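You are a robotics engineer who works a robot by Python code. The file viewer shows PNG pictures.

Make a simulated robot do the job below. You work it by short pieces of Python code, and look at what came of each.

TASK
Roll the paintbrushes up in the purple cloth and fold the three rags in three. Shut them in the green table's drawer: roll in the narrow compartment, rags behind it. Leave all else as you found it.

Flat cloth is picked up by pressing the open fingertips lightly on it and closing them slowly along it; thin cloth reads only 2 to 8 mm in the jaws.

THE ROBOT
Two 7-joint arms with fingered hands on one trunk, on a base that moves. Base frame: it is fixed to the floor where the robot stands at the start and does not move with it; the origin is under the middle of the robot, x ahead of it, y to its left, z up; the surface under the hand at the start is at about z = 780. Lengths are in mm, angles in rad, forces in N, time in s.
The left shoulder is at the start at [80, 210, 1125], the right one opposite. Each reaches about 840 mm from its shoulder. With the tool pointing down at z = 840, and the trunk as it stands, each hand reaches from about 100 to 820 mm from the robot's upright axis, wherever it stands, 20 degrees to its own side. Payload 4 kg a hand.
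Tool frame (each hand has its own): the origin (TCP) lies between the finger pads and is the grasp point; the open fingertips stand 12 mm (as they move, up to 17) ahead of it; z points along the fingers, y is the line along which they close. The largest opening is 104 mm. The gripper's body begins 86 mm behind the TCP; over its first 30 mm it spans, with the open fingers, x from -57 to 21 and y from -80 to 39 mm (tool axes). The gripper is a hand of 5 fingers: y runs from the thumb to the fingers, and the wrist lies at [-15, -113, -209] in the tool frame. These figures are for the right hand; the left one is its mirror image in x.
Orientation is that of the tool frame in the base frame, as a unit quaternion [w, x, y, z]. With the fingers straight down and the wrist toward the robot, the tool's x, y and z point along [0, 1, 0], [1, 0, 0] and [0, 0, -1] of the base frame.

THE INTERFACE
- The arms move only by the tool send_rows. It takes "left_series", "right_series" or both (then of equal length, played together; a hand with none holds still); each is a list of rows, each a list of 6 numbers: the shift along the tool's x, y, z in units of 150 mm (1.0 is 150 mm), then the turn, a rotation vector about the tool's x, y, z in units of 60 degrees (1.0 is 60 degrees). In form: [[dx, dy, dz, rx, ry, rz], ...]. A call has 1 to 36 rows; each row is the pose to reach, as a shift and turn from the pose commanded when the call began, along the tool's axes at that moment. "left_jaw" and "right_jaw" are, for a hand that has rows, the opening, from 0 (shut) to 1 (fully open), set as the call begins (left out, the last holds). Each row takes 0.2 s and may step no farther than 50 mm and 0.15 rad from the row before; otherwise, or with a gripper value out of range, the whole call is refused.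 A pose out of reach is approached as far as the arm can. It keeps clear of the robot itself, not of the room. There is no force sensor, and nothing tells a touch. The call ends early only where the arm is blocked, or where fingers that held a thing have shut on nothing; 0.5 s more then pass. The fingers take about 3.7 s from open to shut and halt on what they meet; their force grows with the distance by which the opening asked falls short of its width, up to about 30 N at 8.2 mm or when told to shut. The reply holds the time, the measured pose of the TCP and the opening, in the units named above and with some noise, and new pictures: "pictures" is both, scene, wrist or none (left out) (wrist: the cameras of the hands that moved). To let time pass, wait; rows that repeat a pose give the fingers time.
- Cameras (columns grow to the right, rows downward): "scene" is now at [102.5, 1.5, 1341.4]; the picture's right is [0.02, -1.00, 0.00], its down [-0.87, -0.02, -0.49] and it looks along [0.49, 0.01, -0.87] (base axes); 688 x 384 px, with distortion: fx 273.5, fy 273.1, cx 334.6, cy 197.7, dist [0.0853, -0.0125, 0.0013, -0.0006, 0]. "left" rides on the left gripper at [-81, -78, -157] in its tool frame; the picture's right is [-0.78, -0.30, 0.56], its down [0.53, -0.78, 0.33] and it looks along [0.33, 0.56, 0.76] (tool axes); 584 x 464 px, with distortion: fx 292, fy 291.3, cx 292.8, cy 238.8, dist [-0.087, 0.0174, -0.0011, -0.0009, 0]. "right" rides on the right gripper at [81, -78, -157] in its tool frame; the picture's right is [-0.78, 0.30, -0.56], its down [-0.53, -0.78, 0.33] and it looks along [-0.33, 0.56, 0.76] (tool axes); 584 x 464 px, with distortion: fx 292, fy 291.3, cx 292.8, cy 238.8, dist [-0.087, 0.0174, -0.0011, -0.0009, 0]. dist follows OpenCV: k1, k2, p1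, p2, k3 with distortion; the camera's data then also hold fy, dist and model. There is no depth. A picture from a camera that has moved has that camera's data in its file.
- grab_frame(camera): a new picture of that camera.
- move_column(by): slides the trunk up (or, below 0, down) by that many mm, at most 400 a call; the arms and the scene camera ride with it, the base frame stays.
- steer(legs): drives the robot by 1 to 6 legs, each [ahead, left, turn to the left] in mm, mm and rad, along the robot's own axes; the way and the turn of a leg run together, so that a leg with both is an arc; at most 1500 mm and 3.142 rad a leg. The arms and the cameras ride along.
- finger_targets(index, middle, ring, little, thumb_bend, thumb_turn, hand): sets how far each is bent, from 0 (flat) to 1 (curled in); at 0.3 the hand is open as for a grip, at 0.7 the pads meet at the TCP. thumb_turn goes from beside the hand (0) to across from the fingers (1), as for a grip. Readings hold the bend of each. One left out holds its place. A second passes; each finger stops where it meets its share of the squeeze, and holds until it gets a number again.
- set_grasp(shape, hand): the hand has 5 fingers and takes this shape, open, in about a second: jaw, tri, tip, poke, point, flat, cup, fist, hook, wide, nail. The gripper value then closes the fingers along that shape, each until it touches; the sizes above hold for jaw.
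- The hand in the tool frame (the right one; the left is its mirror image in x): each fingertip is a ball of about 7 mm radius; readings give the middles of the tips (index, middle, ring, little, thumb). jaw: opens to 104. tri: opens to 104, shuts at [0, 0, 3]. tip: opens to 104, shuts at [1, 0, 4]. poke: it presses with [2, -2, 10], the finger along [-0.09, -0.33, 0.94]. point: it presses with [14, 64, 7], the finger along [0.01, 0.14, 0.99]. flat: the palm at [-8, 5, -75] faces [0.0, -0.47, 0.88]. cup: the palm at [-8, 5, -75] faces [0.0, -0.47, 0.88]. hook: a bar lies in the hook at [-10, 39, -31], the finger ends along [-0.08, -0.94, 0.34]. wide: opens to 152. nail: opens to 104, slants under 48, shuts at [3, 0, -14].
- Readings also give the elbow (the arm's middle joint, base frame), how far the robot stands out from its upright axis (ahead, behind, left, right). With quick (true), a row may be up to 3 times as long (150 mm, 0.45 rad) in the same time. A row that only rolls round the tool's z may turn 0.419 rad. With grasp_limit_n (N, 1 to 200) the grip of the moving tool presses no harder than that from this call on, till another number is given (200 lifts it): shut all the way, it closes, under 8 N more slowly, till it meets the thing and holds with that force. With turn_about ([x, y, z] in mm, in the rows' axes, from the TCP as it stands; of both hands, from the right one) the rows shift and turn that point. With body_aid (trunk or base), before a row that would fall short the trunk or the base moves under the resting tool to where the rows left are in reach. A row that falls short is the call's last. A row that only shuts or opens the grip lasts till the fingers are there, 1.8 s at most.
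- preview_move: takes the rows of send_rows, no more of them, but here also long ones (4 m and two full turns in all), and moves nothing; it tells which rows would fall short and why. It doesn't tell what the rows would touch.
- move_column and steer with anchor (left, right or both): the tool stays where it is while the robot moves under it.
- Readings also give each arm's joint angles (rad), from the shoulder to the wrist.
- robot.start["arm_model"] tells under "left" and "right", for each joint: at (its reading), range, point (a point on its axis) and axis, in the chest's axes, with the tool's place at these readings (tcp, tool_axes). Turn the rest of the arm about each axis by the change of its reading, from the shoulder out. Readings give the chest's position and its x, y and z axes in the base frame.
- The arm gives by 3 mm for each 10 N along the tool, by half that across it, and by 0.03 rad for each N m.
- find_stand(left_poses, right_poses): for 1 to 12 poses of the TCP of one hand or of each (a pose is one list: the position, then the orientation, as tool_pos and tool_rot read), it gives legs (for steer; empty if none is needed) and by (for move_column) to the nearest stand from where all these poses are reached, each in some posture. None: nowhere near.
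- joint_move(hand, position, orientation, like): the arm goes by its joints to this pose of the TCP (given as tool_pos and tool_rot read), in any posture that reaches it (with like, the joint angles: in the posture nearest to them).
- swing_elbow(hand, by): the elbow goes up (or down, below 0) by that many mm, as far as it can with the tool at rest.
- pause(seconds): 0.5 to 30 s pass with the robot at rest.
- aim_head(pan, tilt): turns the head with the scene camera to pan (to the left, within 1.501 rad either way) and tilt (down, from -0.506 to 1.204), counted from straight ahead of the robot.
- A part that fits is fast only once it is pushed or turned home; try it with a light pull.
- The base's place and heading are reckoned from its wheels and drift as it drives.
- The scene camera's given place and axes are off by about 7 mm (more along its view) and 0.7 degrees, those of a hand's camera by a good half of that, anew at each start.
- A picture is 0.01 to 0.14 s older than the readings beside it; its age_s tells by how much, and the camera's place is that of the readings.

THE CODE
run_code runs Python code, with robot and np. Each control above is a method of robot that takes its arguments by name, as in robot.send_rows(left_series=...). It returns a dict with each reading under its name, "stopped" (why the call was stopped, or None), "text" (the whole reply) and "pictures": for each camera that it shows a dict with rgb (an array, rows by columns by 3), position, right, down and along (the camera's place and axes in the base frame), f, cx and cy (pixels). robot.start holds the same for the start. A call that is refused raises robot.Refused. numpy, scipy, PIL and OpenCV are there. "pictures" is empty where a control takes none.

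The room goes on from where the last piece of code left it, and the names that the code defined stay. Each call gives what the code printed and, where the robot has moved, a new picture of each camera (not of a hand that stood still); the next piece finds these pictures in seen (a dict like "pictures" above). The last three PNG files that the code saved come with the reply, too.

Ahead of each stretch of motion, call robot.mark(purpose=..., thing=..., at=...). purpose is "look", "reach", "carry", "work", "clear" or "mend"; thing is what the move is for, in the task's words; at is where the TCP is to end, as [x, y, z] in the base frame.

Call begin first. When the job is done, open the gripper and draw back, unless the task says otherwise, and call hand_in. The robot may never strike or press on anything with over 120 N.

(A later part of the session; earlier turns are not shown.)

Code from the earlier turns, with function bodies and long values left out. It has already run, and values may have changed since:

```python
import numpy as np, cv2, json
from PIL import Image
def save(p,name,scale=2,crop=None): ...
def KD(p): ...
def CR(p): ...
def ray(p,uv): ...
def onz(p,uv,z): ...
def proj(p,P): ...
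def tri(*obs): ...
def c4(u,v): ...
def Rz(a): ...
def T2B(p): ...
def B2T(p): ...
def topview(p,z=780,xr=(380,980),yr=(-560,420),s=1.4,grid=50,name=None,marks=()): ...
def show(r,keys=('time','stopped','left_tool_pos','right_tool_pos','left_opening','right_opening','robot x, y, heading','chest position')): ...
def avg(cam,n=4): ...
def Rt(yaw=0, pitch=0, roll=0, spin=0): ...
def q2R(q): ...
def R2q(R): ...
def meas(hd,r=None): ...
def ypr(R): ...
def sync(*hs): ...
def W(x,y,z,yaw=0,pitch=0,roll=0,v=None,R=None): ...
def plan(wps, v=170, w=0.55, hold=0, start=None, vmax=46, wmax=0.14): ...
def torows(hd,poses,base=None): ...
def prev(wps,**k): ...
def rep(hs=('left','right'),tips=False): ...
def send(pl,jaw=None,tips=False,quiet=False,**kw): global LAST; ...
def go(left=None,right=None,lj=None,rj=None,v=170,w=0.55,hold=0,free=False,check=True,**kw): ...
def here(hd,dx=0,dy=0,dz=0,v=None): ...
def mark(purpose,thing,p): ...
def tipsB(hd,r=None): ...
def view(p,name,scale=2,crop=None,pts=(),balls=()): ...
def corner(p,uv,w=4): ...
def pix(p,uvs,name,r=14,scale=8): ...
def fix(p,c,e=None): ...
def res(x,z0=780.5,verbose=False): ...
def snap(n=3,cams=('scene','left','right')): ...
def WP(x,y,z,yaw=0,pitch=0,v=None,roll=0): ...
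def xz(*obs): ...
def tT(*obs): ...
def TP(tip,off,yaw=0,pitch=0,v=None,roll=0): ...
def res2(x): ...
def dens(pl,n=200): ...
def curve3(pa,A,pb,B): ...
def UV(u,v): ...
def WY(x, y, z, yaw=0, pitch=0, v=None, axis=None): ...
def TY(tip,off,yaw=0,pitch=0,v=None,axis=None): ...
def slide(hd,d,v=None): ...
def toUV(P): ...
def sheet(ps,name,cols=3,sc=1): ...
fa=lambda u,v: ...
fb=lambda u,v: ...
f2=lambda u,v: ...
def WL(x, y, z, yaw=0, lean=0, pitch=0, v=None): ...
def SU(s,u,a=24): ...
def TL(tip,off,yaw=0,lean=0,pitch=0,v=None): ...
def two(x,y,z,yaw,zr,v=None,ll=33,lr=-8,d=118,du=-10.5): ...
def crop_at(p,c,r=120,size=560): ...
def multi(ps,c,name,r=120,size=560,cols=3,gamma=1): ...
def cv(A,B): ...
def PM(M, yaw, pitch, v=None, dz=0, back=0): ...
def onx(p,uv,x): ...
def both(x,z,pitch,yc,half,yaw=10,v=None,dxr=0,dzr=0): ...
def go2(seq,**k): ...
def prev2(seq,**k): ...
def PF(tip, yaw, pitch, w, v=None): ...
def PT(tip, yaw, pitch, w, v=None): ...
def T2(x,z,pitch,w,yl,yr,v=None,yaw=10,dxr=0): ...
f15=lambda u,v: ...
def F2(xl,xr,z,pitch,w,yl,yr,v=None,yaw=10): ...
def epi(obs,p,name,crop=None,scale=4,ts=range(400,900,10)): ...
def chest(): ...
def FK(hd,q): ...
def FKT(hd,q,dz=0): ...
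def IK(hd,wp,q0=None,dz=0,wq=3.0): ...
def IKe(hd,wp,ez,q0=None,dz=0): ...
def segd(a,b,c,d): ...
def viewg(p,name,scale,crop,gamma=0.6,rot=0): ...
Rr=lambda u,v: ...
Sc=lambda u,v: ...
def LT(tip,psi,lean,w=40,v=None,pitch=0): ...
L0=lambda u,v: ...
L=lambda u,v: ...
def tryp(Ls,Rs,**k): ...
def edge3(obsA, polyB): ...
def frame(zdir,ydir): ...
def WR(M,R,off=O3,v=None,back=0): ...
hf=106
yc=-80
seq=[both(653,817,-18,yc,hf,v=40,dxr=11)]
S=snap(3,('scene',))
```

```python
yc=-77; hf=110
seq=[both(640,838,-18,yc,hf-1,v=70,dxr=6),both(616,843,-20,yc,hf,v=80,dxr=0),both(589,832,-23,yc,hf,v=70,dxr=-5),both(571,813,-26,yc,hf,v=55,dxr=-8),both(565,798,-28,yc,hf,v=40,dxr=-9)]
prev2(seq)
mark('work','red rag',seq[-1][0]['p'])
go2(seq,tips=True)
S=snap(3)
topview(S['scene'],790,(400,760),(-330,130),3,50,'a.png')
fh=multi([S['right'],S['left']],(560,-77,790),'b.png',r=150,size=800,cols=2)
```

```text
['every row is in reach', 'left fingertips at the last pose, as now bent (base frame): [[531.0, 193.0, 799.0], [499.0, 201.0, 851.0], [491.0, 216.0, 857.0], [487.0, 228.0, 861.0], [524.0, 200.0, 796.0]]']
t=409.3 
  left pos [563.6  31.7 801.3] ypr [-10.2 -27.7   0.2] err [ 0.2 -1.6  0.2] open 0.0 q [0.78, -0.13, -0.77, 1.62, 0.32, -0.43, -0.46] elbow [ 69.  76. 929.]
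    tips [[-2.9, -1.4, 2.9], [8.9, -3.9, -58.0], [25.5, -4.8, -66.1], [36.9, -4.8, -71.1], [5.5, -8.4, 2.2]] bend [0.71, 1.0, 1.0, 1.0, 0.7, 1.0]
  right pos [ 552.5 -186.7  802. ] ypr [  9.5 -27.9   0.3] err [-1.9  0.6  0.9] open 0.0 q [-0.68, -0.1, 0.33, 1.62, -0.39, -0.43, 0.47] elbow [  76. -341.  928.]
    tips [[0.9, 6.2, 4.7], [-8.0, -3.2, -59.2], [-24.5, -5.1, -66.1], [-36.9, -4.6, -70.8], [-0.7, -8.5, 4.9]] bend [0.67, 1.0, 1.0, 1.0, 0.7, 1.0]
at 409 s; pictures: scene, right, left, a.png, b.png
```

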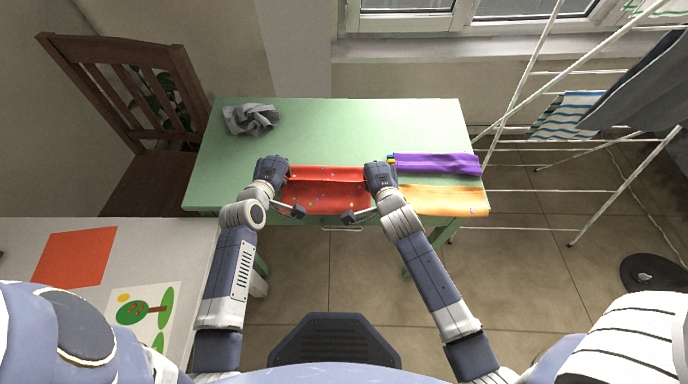

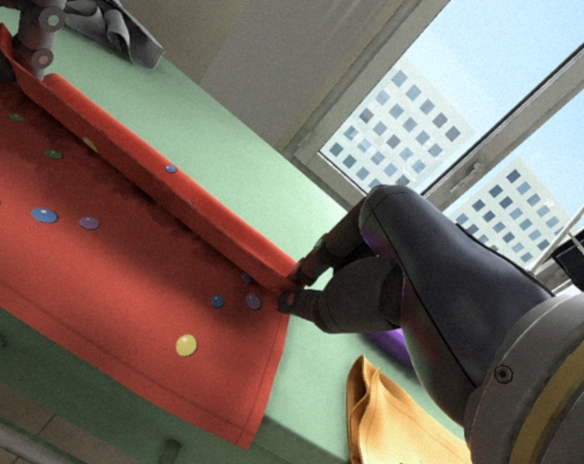

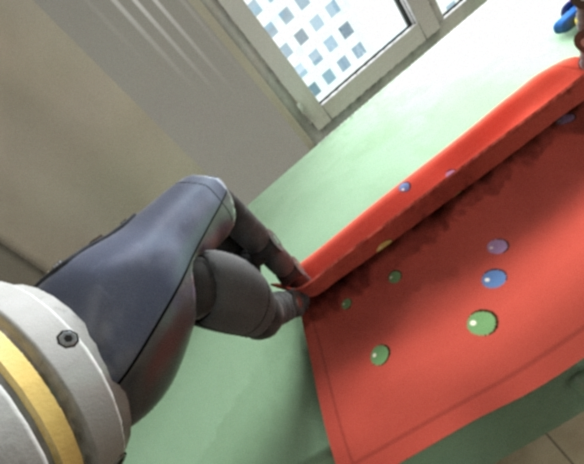

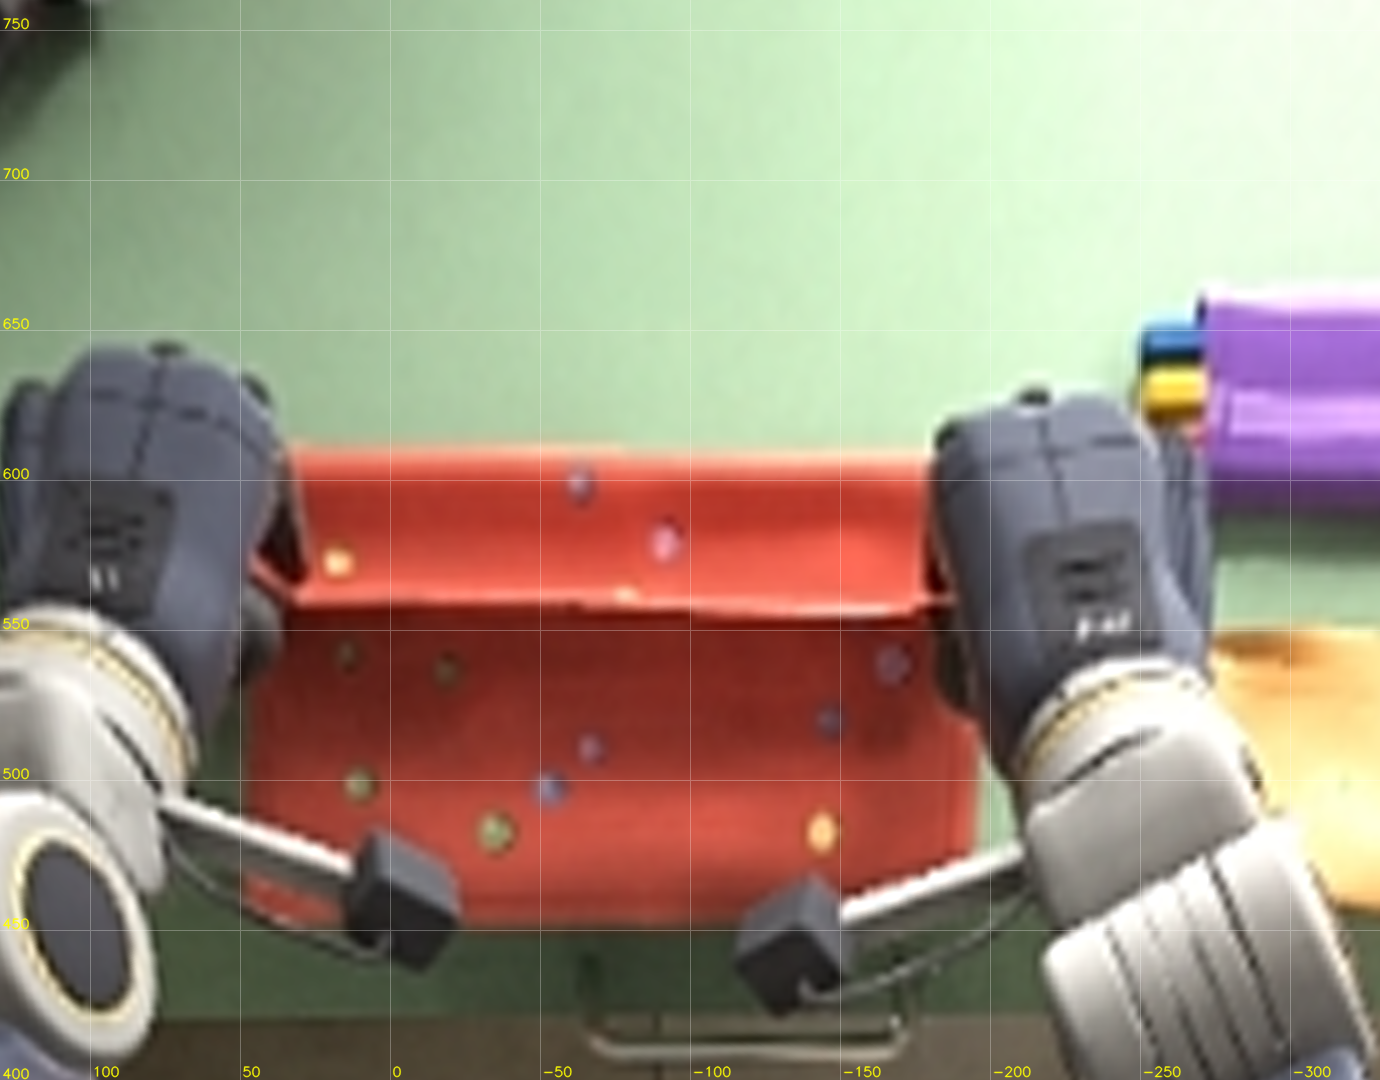

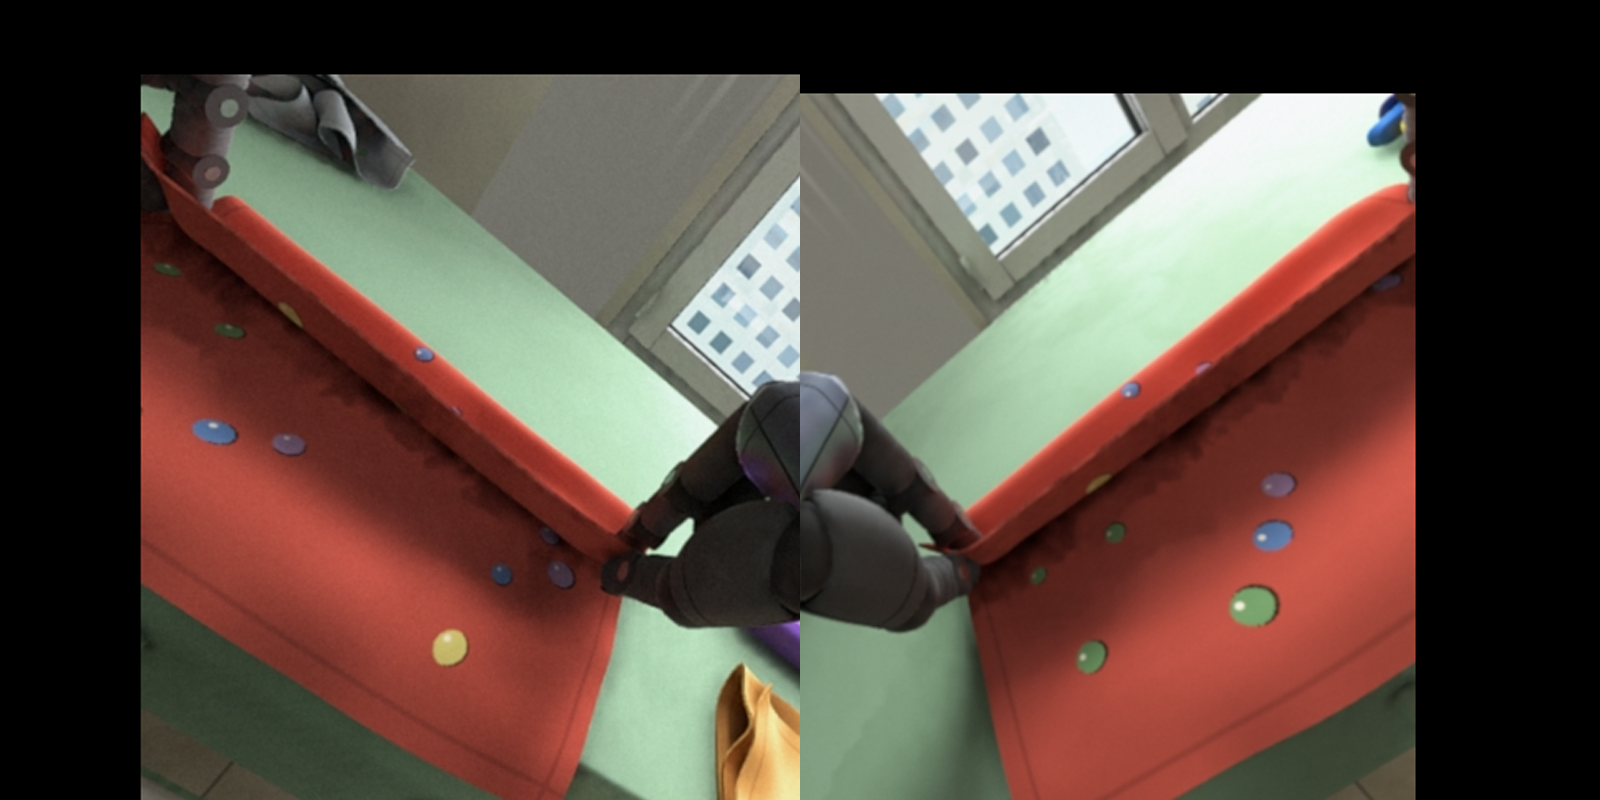

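```python
mark('clear','red rag',(440,33,800))
go(left=[here('left',-2,0,3)],right=[here('right',-2,0,3)],lj=20,rj=20,hold=1,quiet=True)
yl,yr=35,-181
seq=[both(535,808,-28,yc,hf,v=60,dxr=-6),both(495,815,-24,yc,hf,v=110),T2(442,795,-18,38,yl,yr,v=110)]
prev2(seq)
go2(seq,lj=38,rj=38,tips=True)
S=snap(3)
topview(S['scene'],785,(400,700),(-300,130),3,50,'a.png')
fh=multi([S['right'],S['left']],(520,-77,790),'b.png',r=170,size=800,cols=2)
```

```text
['every row is in reach', 'left fingertips at the last pose, as now bent (base frame): [[455.0, 167.0, 808.0], [419.0, 171.0, 850.0], [410.0, 187.0, 857.0], [406.0, 198.0, 862.0], [421.0, 163.0, 798.0]]']
t=412.9 
  left pos [465.7  29.9 806. ] ypr [ -9.9 -18.   -0.2] err [-0.2 -0.8 -0. ] open 38.0 q [0.6, -0.42, -0.52, 1.92, 0.2, -0.65, -0.5] elbow [  0.  34. 957.]
    tips [[-0.4, 26.2, 4.0], [7.3, -2.7, -46.4], [24.6, -6.6, -57.2], [36.6, -8.0, -61.8], [-0.2, -27.0, 3.4]] bend [0.55, 0.93, 0.95, 0.96, 0.56, 1.0]
  right pos [ 463.6 -175.7  807. ] ypr [  9.6 -18.3  -0.1] err [-2.3  1.1  1. ] open 39.5 q [-0.71, -0.27, 0.16, 1.87, -0.45, -0.74, 0.6] elbow [  40. -378.  941.]
    tips [[-0.2, 26.2, 4.0], [-7.5, -3.8, -46.3], [-25.2, -6.9, -56.1], [-36.1, -8.3, -61.7], [-0.3, -26.6, 3.0]] bend [0.55, 0.93, 0.95, 0.96, 0.55, 1.0]
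at 413 s; pictures: scene, right, left, a.png, b.png
```

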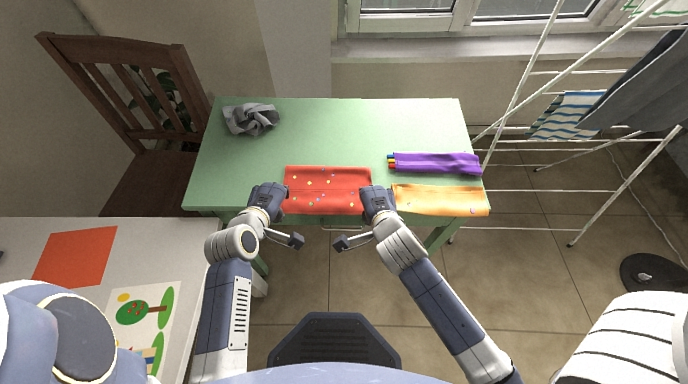

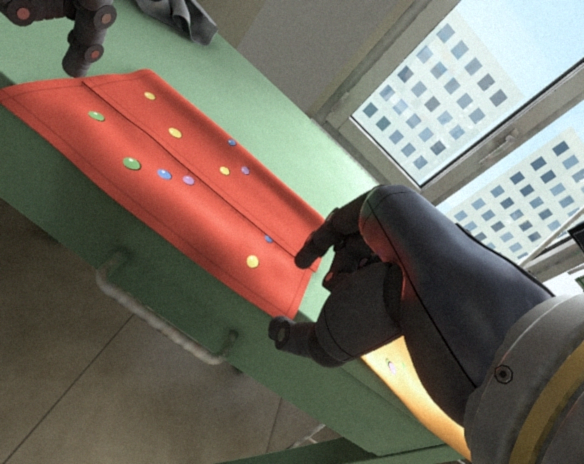

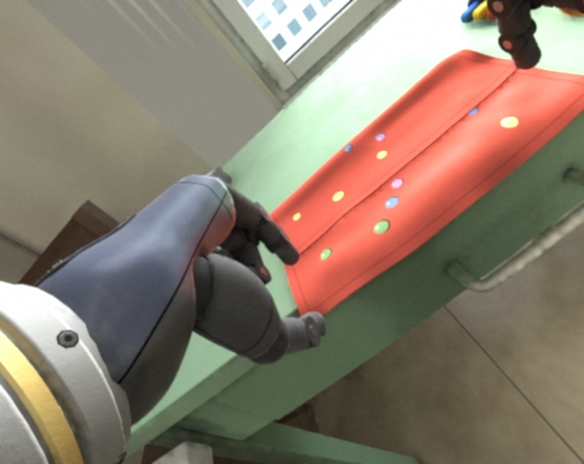

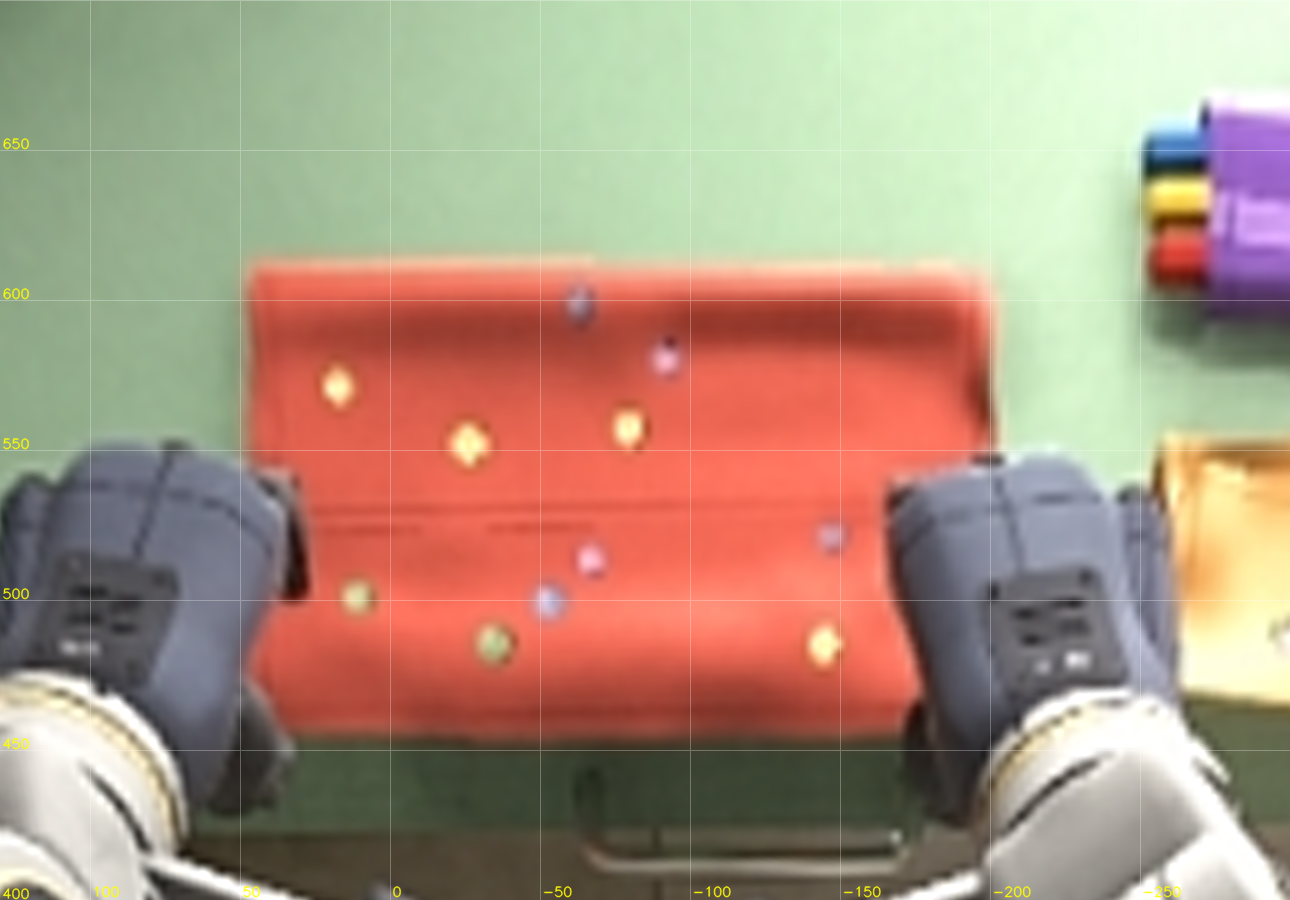

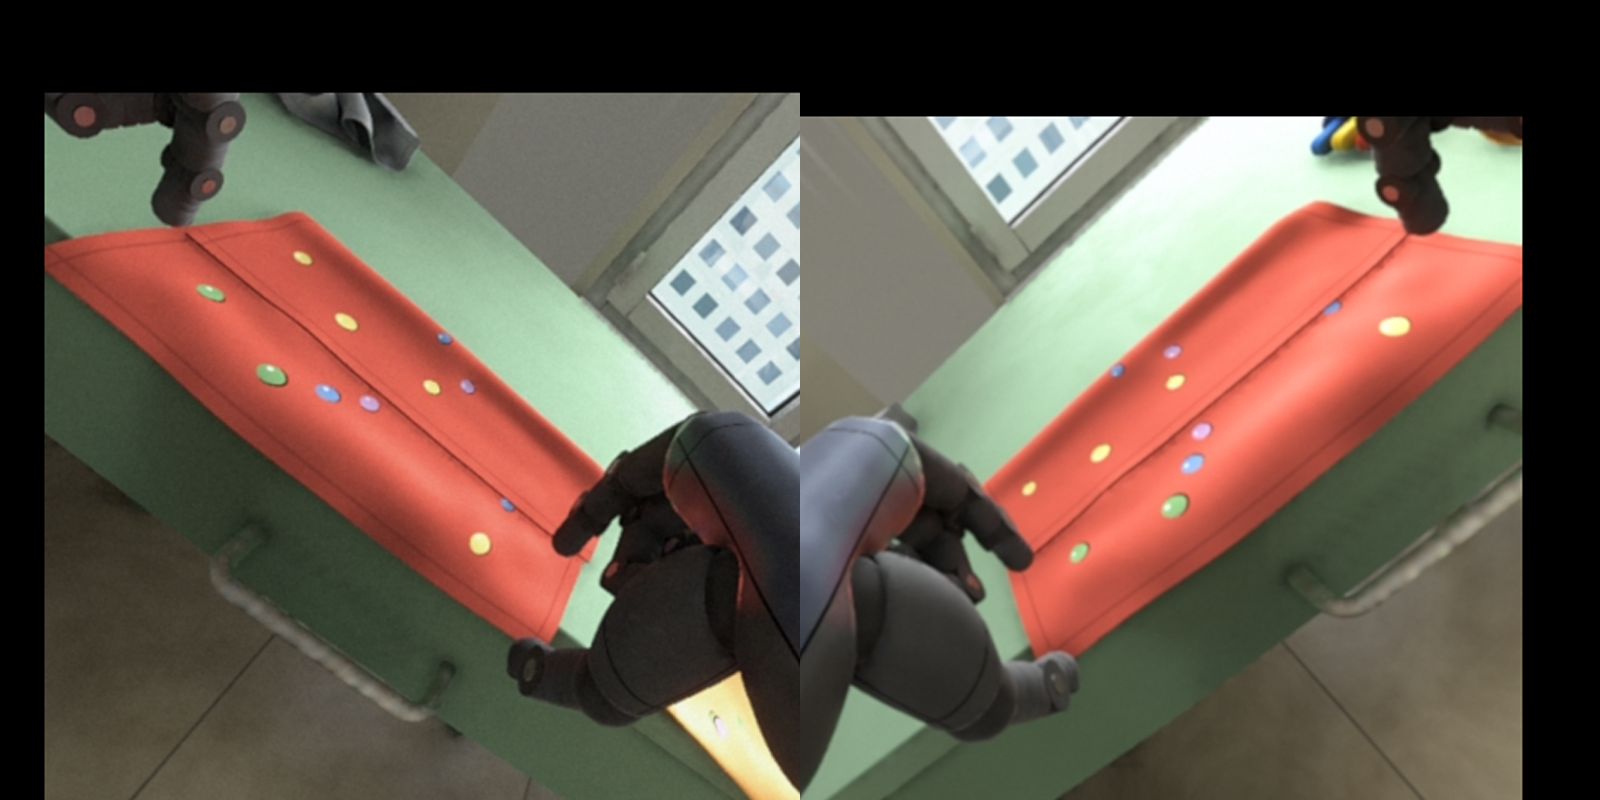

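```python
yl,yr=35,-181
seq=[T2(439,776,-22,38,yl,yr,v=70),T2(446,757,-38,38,yl,yr,v=60),T2(463,761,-40,38,yl,yr,v=50,dxr=1.5),T2(466.5,777,-40,38,yl,yr,v=35,dxr=1.5)]
prev2(seq)
mark('reach','red rag hem',seq[-1][0]['p'])
go2(seq,tips=True)
S=snap(2)
pl_,pr_=meas('left')[0],meas('right')[0]
a=crop_at(S['left'],pl_,60,800)[0]; b=crop_at(S['right'],pr_,60,800)[0]
Image.fromarray(np.hstack([a,b])).save('a.png')
```

```text
['every row is in reach', 'left fingertips at the last pose, as now bent (base frame): [[477.0, 174.0, 810.0], [421.0, 176.0, 830.0], [410.0, 191.0, 835.0], [404.0, 203.0, 839.0], [436.0, 169.0, 777.0]]']
t=415.1 
  left pos [484.8  30.7 796.4] ypr [ -9.9 -40.   -0.1] err [ 0.2 -1.1  0.1] open 38.4 q [-0.49, -0.43, 0.19, 1.67, 0.95, 0.15, -0.83] elbow [ -9. 168. 960.]
    tips [[-0.4, 26.2, 4.0], [7.3, -2.7, -46.4], [24.6, -6.6, -57.2], [36.6, -8.0, -61.8], [0.0, -27.7, 2.8]] bend [0.55, 0.93, 0.95, 0.96, 0.56, 1.0]
  right pos [ 484.2 -176.6  797.5] ypr [  9.9 -39.9  -0.4] err [-1.9  1.2  1.2] open 39.5 q [-0.53, -0.35, 0.0, 1.64, -1.68, -0.35, 1.76] elbow [  14. -377.  950.]
    tips [[-0.2, 26.2, 4.0], [-7.5, -3.8, -46.3], [-25.2, -6.9, -56.1], [-36.1, -8.3, -61.7], [-0.3, -26.6, 3.0]] bend [0.55, 0.93, 0.95, 0.96, 0.55, 1.0]
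at 415 s; pictures: scene, right, left, a.png
```

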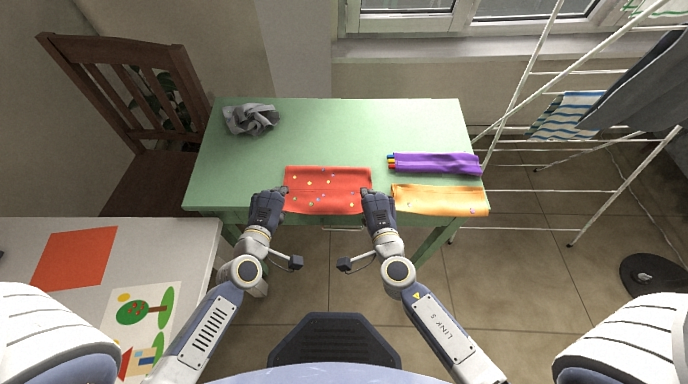

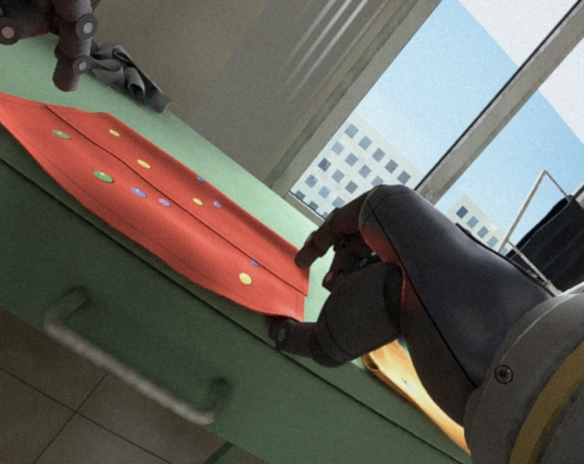

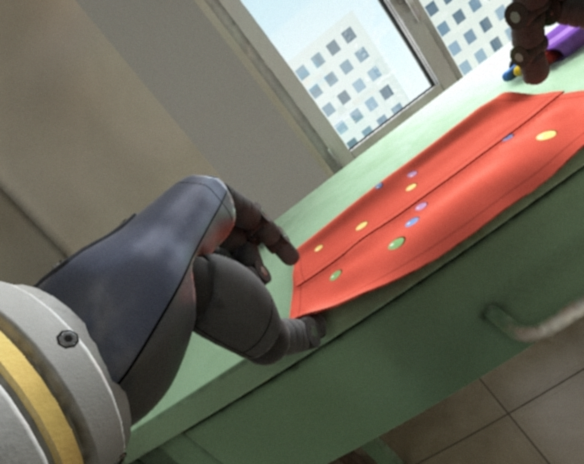

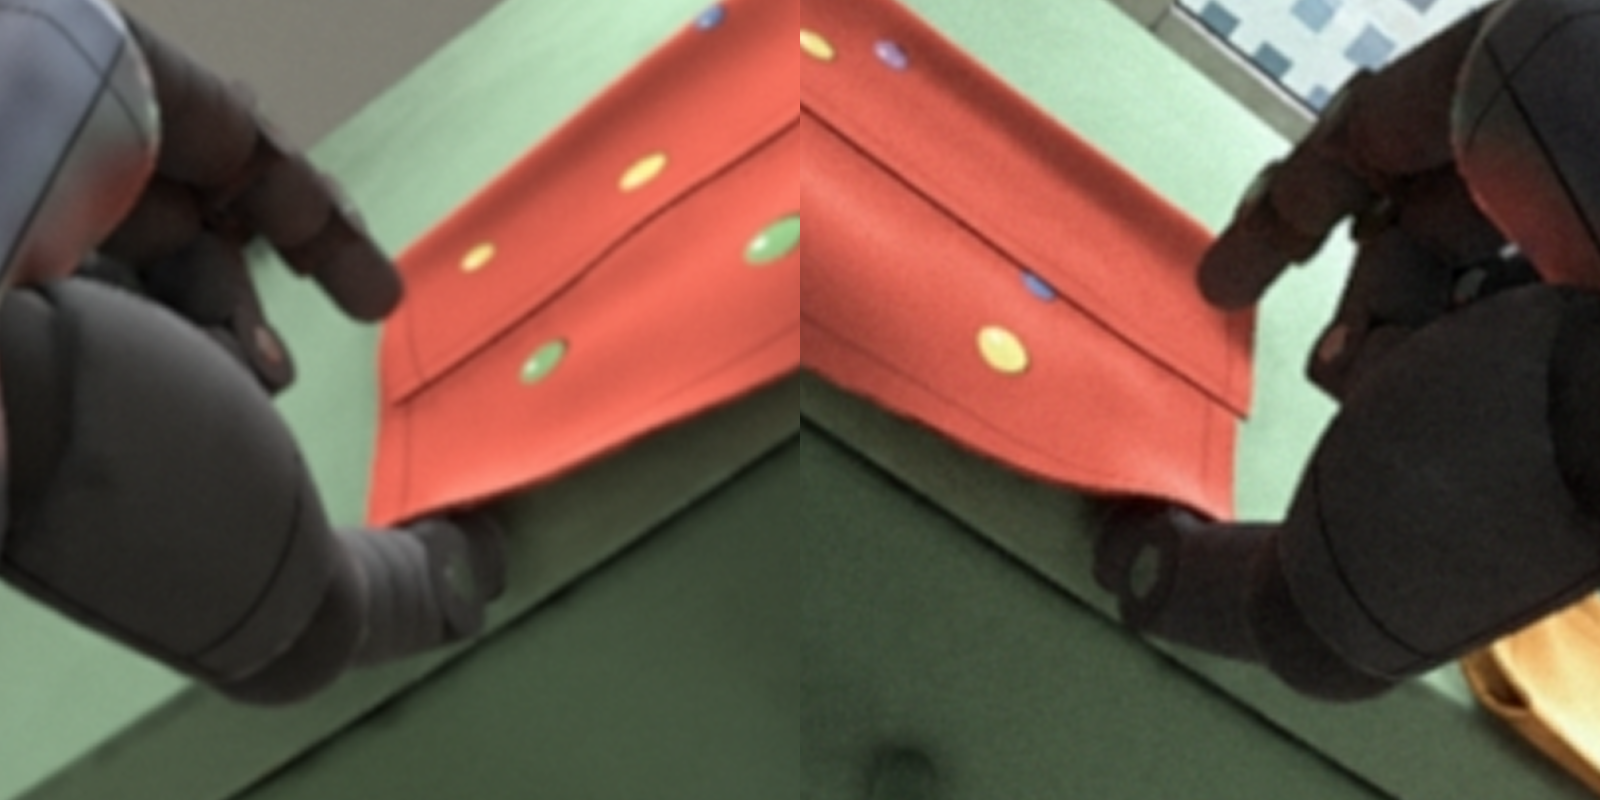

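```python
go2([T2(466.5,782,-40,0,yl,yr,v=15,dxr=1.5)],lj=0,rj=0,hold=2,tips=True,grasp_limit_n=15)
S=snap(2)
pl_,pr_=meas('left')[0],meas('right')[0]
a=crop_at(S['left'],pl_,60,800)[0]; b=crop_at(S['right'],pr_,60,800)[0]
Image.fromarray(np.hstack([a,b])).save('a.png')
```

```text
t=417.2 
  left pos [470.1  33.7 789. ] ypr [-10. -40.  -0.] err [-0.2 -0.6 -0.1] open 10.3 q [-0.56, -0.48, 0.21, 1.66, 0.93, 0.21, -0.78] elbow [-16. 184. 968.]
    tips [[-2.1, 0.3, 2.9], [8.3, -3.3, -47.8], [24.6, -6.6, -57.2], [36.6, -8.0, -61.8], [0.6, -20.2, 3.0]] bend [0.71, 0.93, 0.95, 0.96, 0.6, 1.0]
  right pos [ 469.7 -179.2  790.4] ypr [  9.9 -39.9  -0.4] err [-2.   1.2  1.3] open 0.0 q [-0.57, -0.39, 0.0, 1.64, -1.76, -0.39, 1.87] elbow [   7. -386.  955.]
    tips [[1.3, 7.6, 4.6], [-7.5, -3.8, -46.3], [-25.2, -6.9, -56.1], [-36.1, -8.3, -61.7], [-0.7, -6.5, 3.6]] bend [0.65, 0.93, 0.95, 0.96, 0.7, 1.0]
at 418 s; pictures: scene, right, left, a.png
```

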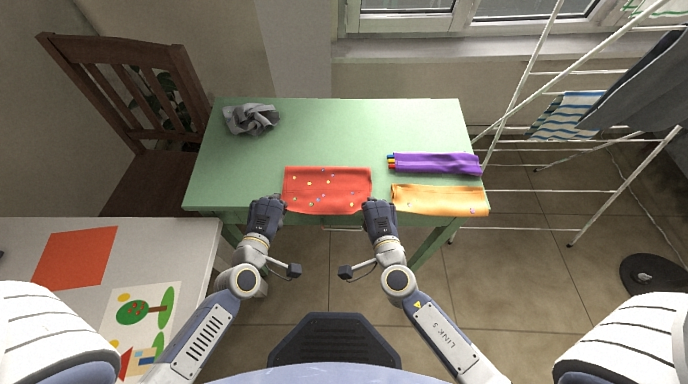

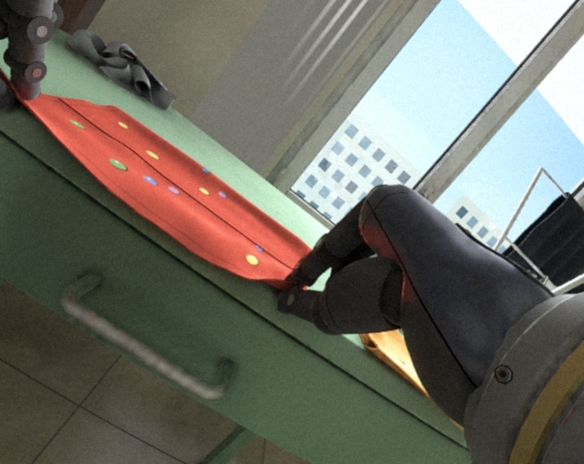

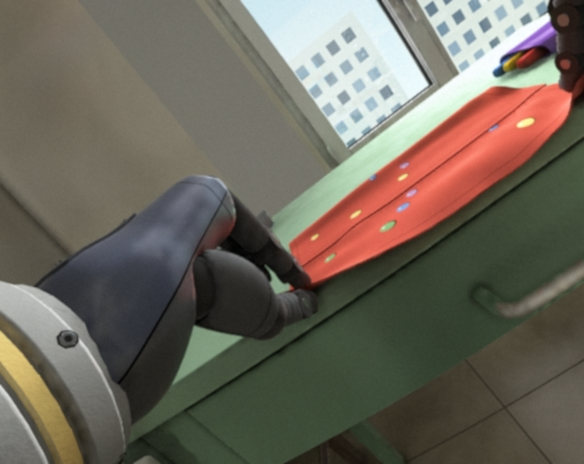

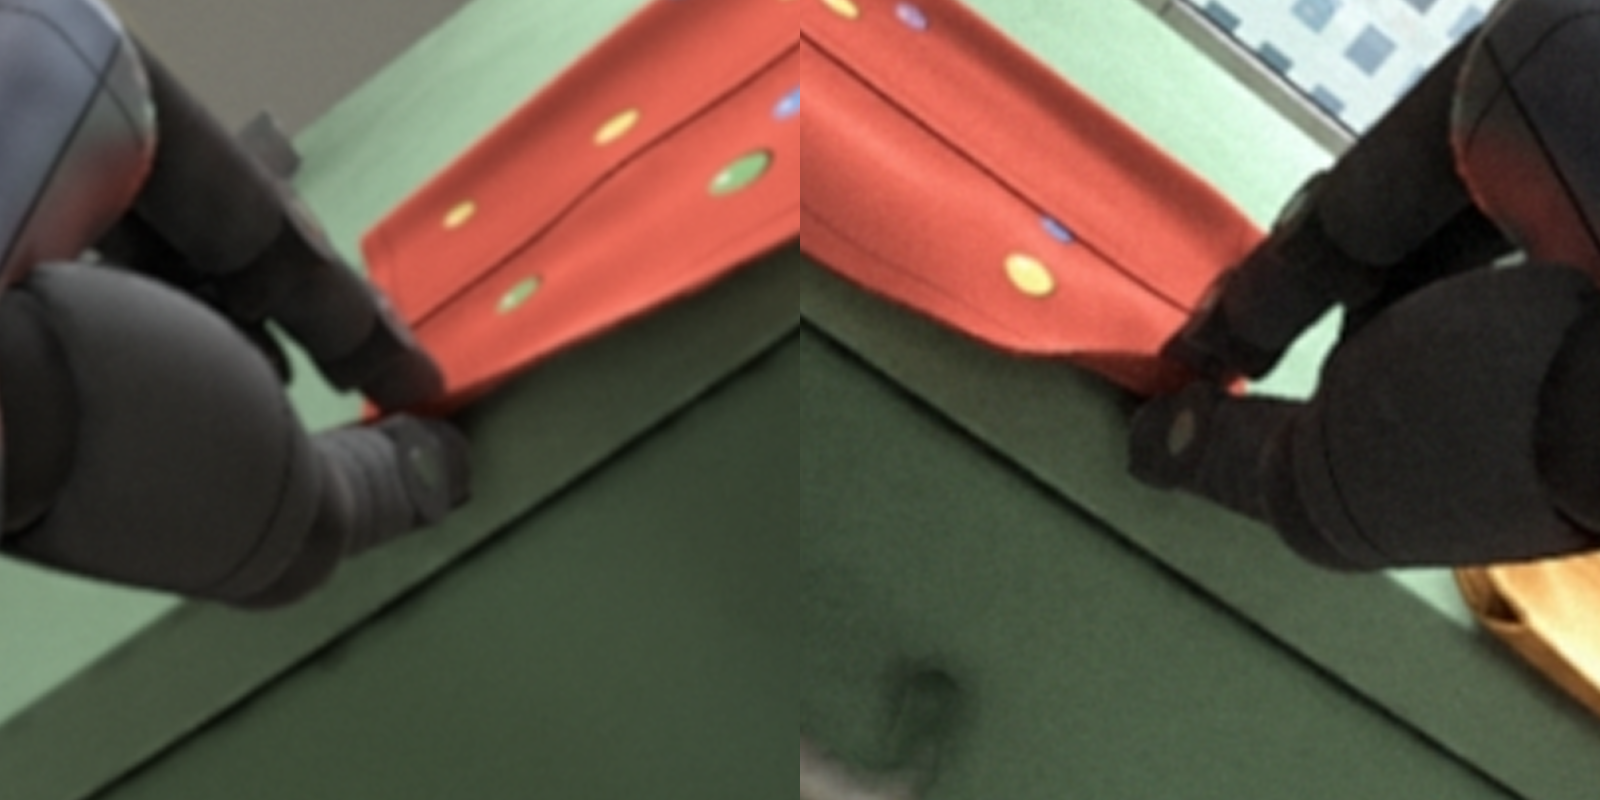

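```python
r=robot.grab_frame(camera='left'); print({k:r[k] for k in r if 'left_' in k and ('tips' in k or 'opening' in k or 'bend' in k)})
S=snap(2)
a=crop_at(S['left'],pl_,40,800)[0]; b=crop_at(S['right'],pr_,40,800)[0]
Image.fromarray((255*(np.hstack([a,b])/255.)**0.6).astype(np.uint8)).save('a.png')
```

```text
{}
at 418 s; pictures: a.png
```

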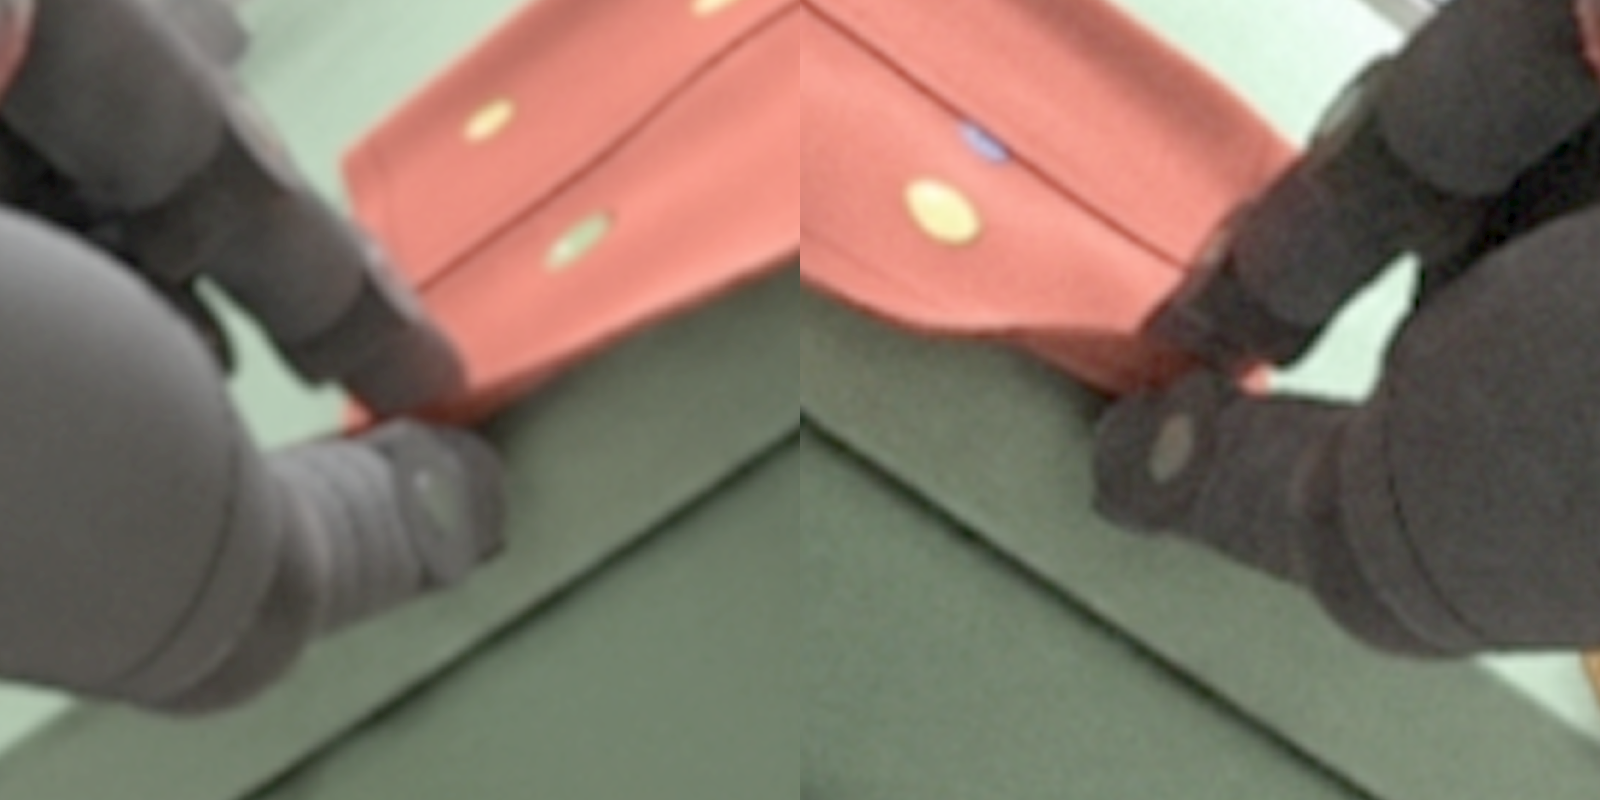

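```python
go(left=[here('left')],right=[here('right')],lj=0,rj=0,hold=1,tips=True)
S=snap(2)
a=crop_at(S['left'],pl_,40,800)[0]; b=crop_at(S['right'],pr_,40,800)[0]
Image.fromarray((255*(np.hstack([a,b])/255.)**0.6).astype(np.uint8)).save('a.png')
```

```text
t=419.0 
  left pos [470.2  33.7 789. ] ypr [-10. -40.  -0.] err [-0.1 -0.6 -0.1] open 0.0 q [-0.56, -0.48, 0.21, 1.66, 0.93, 0.21, -0.78] elbow [-16. 184. 968.]
    tips [[-2.0, 3.0, 4.0], [8.3, -2.7, -54.7], [25.6, -7.5, -62.9], [35.8, -6.7, -68.1], [-0.7, -10.7, 4.0]] bend [0.7, 0.98, 1.0, 1.0, 0.7, 1.0]
  right pos [ 469.8 -179.2  790.5] ypr [  9.9 -39.9  -0.4] err [-1.9  1.1  1.4] open 0.0 q [-0.56, -0.39, 0.0, 1.64, -1.76, -0.39, 1.87] elbow [   7. -386.  955.]
    tips [[0.7, 6.4, 4.9], [-7.6, -3.0, -58.9], [-24.8, -5.2, -65.4], [-37.0, -6.0, -69.5], [0.4, -8.1, 3.9]] bend [0.66, 1.0, 1.0, 1.0, 0.7, 1.0]
at 419 s; pictures: scene, a.png
```

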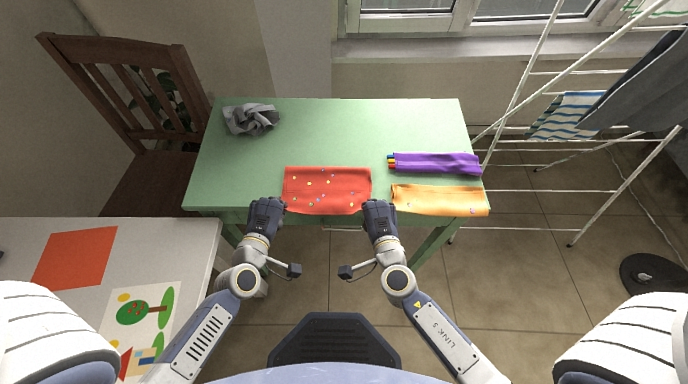

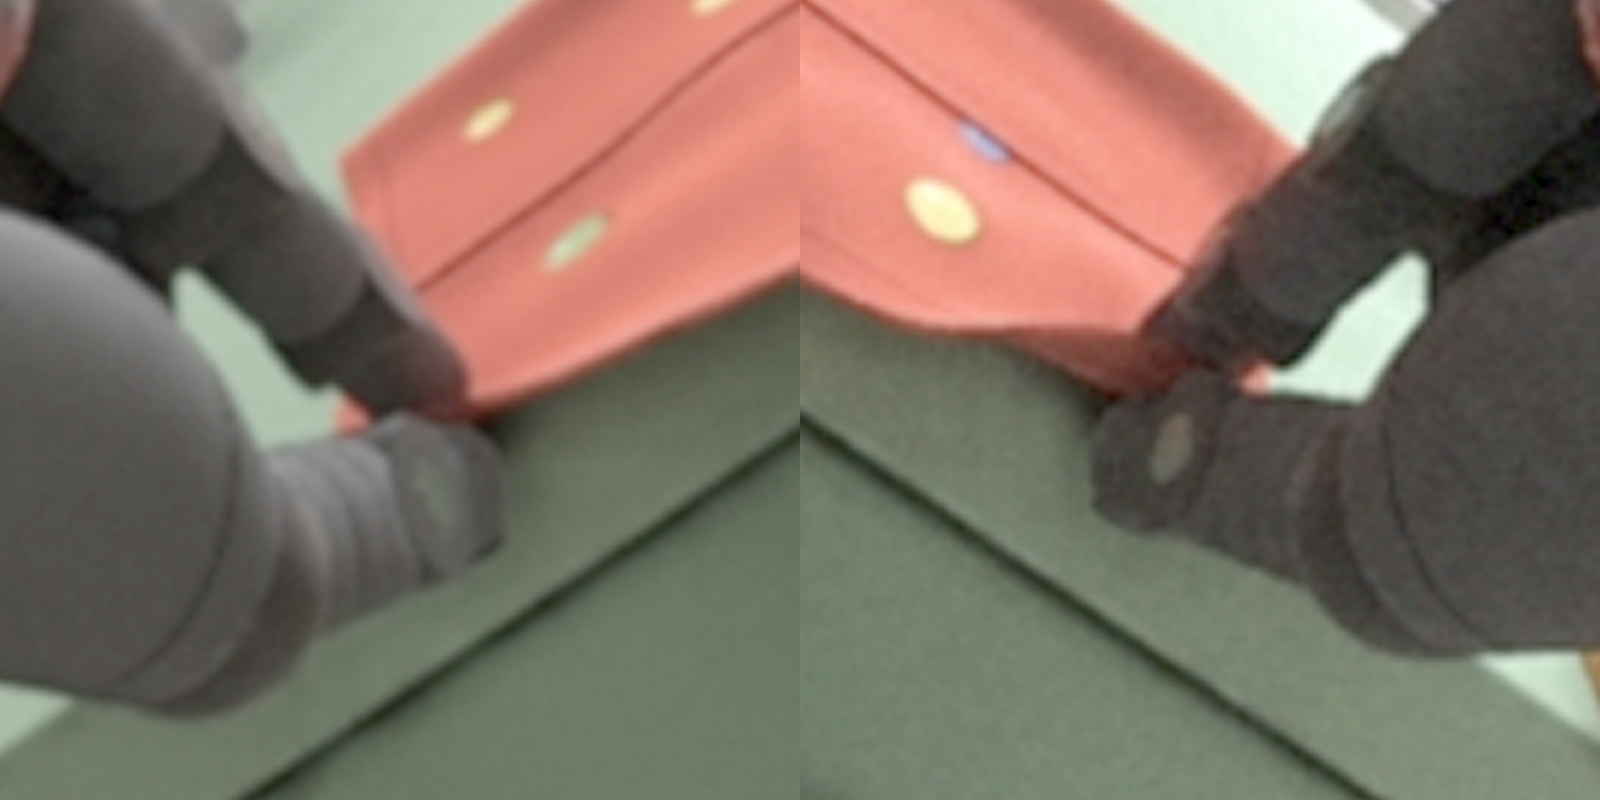

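```python
yc=-73; hf=108
seq=[both(480,810,-33,yc,107,v=60,dxr=1),both(500,832,-22,yc,hf,v=70,dxr=1),both(531,840,-8,yc,hf,v=70,dxr=1),both(561,831,6,yc,hf,v=60,dxr=1),both(581,817,15,yc,hf,v=50,dxr=1),both(589,804,20,yc,hf,v=35,dxr=1)]
prev2(seq)
mark('work','red rag',seq[-1][0]['p'])
go2(seq,tips=True)
S=snap(3)
topview(S['scene'],790,(400,700),(-300,130),3,50,'a.png')
fh=multi([S['right'],S['left']],(560,-73,790),'b.png',r=170,size=800,cols=2)
```

```text
['every row is in reach', 'left fingertips at the last pose, as now bent (base frame): [[556.0, 203.0, 803.0], [570.0, 215.0, 863.0], [568.0, 232.0, 871.0], [568.0, 244.0, 875.0], [543.0, 204.0, 807.0]]']
t=422.7 
  left pos [590.9  34.2 807.3] ypr [-10.2  19.9   0. ] err [ 0.7 -0.6  0. ] open 0.0 q [0.34, 0.71, -0.81, 1.18, 0.43, -1.41, 0.23] elbow [287. 180. 988.]
    tips [[-1.1, 0.0, 3.2], [7.7, -2.2, -58.4], [25.0, -3.9, -66.7], [37.2, -5.8, -70.1], [0.6, -11.9, 3.8]] bend [0.7, 1.0, 1.0, 1.0, 0.7, 1.0]
  right pos [ 589.5 -179.4  808.5] ypr [ 9.9 19.8 -0.3] err [-1.7  1.4  1.2] open 0.0 q [-0.42, 0.64, 0.28, 1.14, -0.17, -1.45, -0.01] elbow [ 265. -244.  972.]
    tips [[0.7, 6.4, 4.9], [-7.6, -3.0, -58.9], [-24.8, -5.2, -65.4], [-37.0, -6.0, -69.5], [0.4, -6.7, 3.6]] bend [0.66, 1.0, 1.0, 1.0, 0.7, 1.0]
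at 423 s; pictures: scene, right, left, a.png, b.png
```

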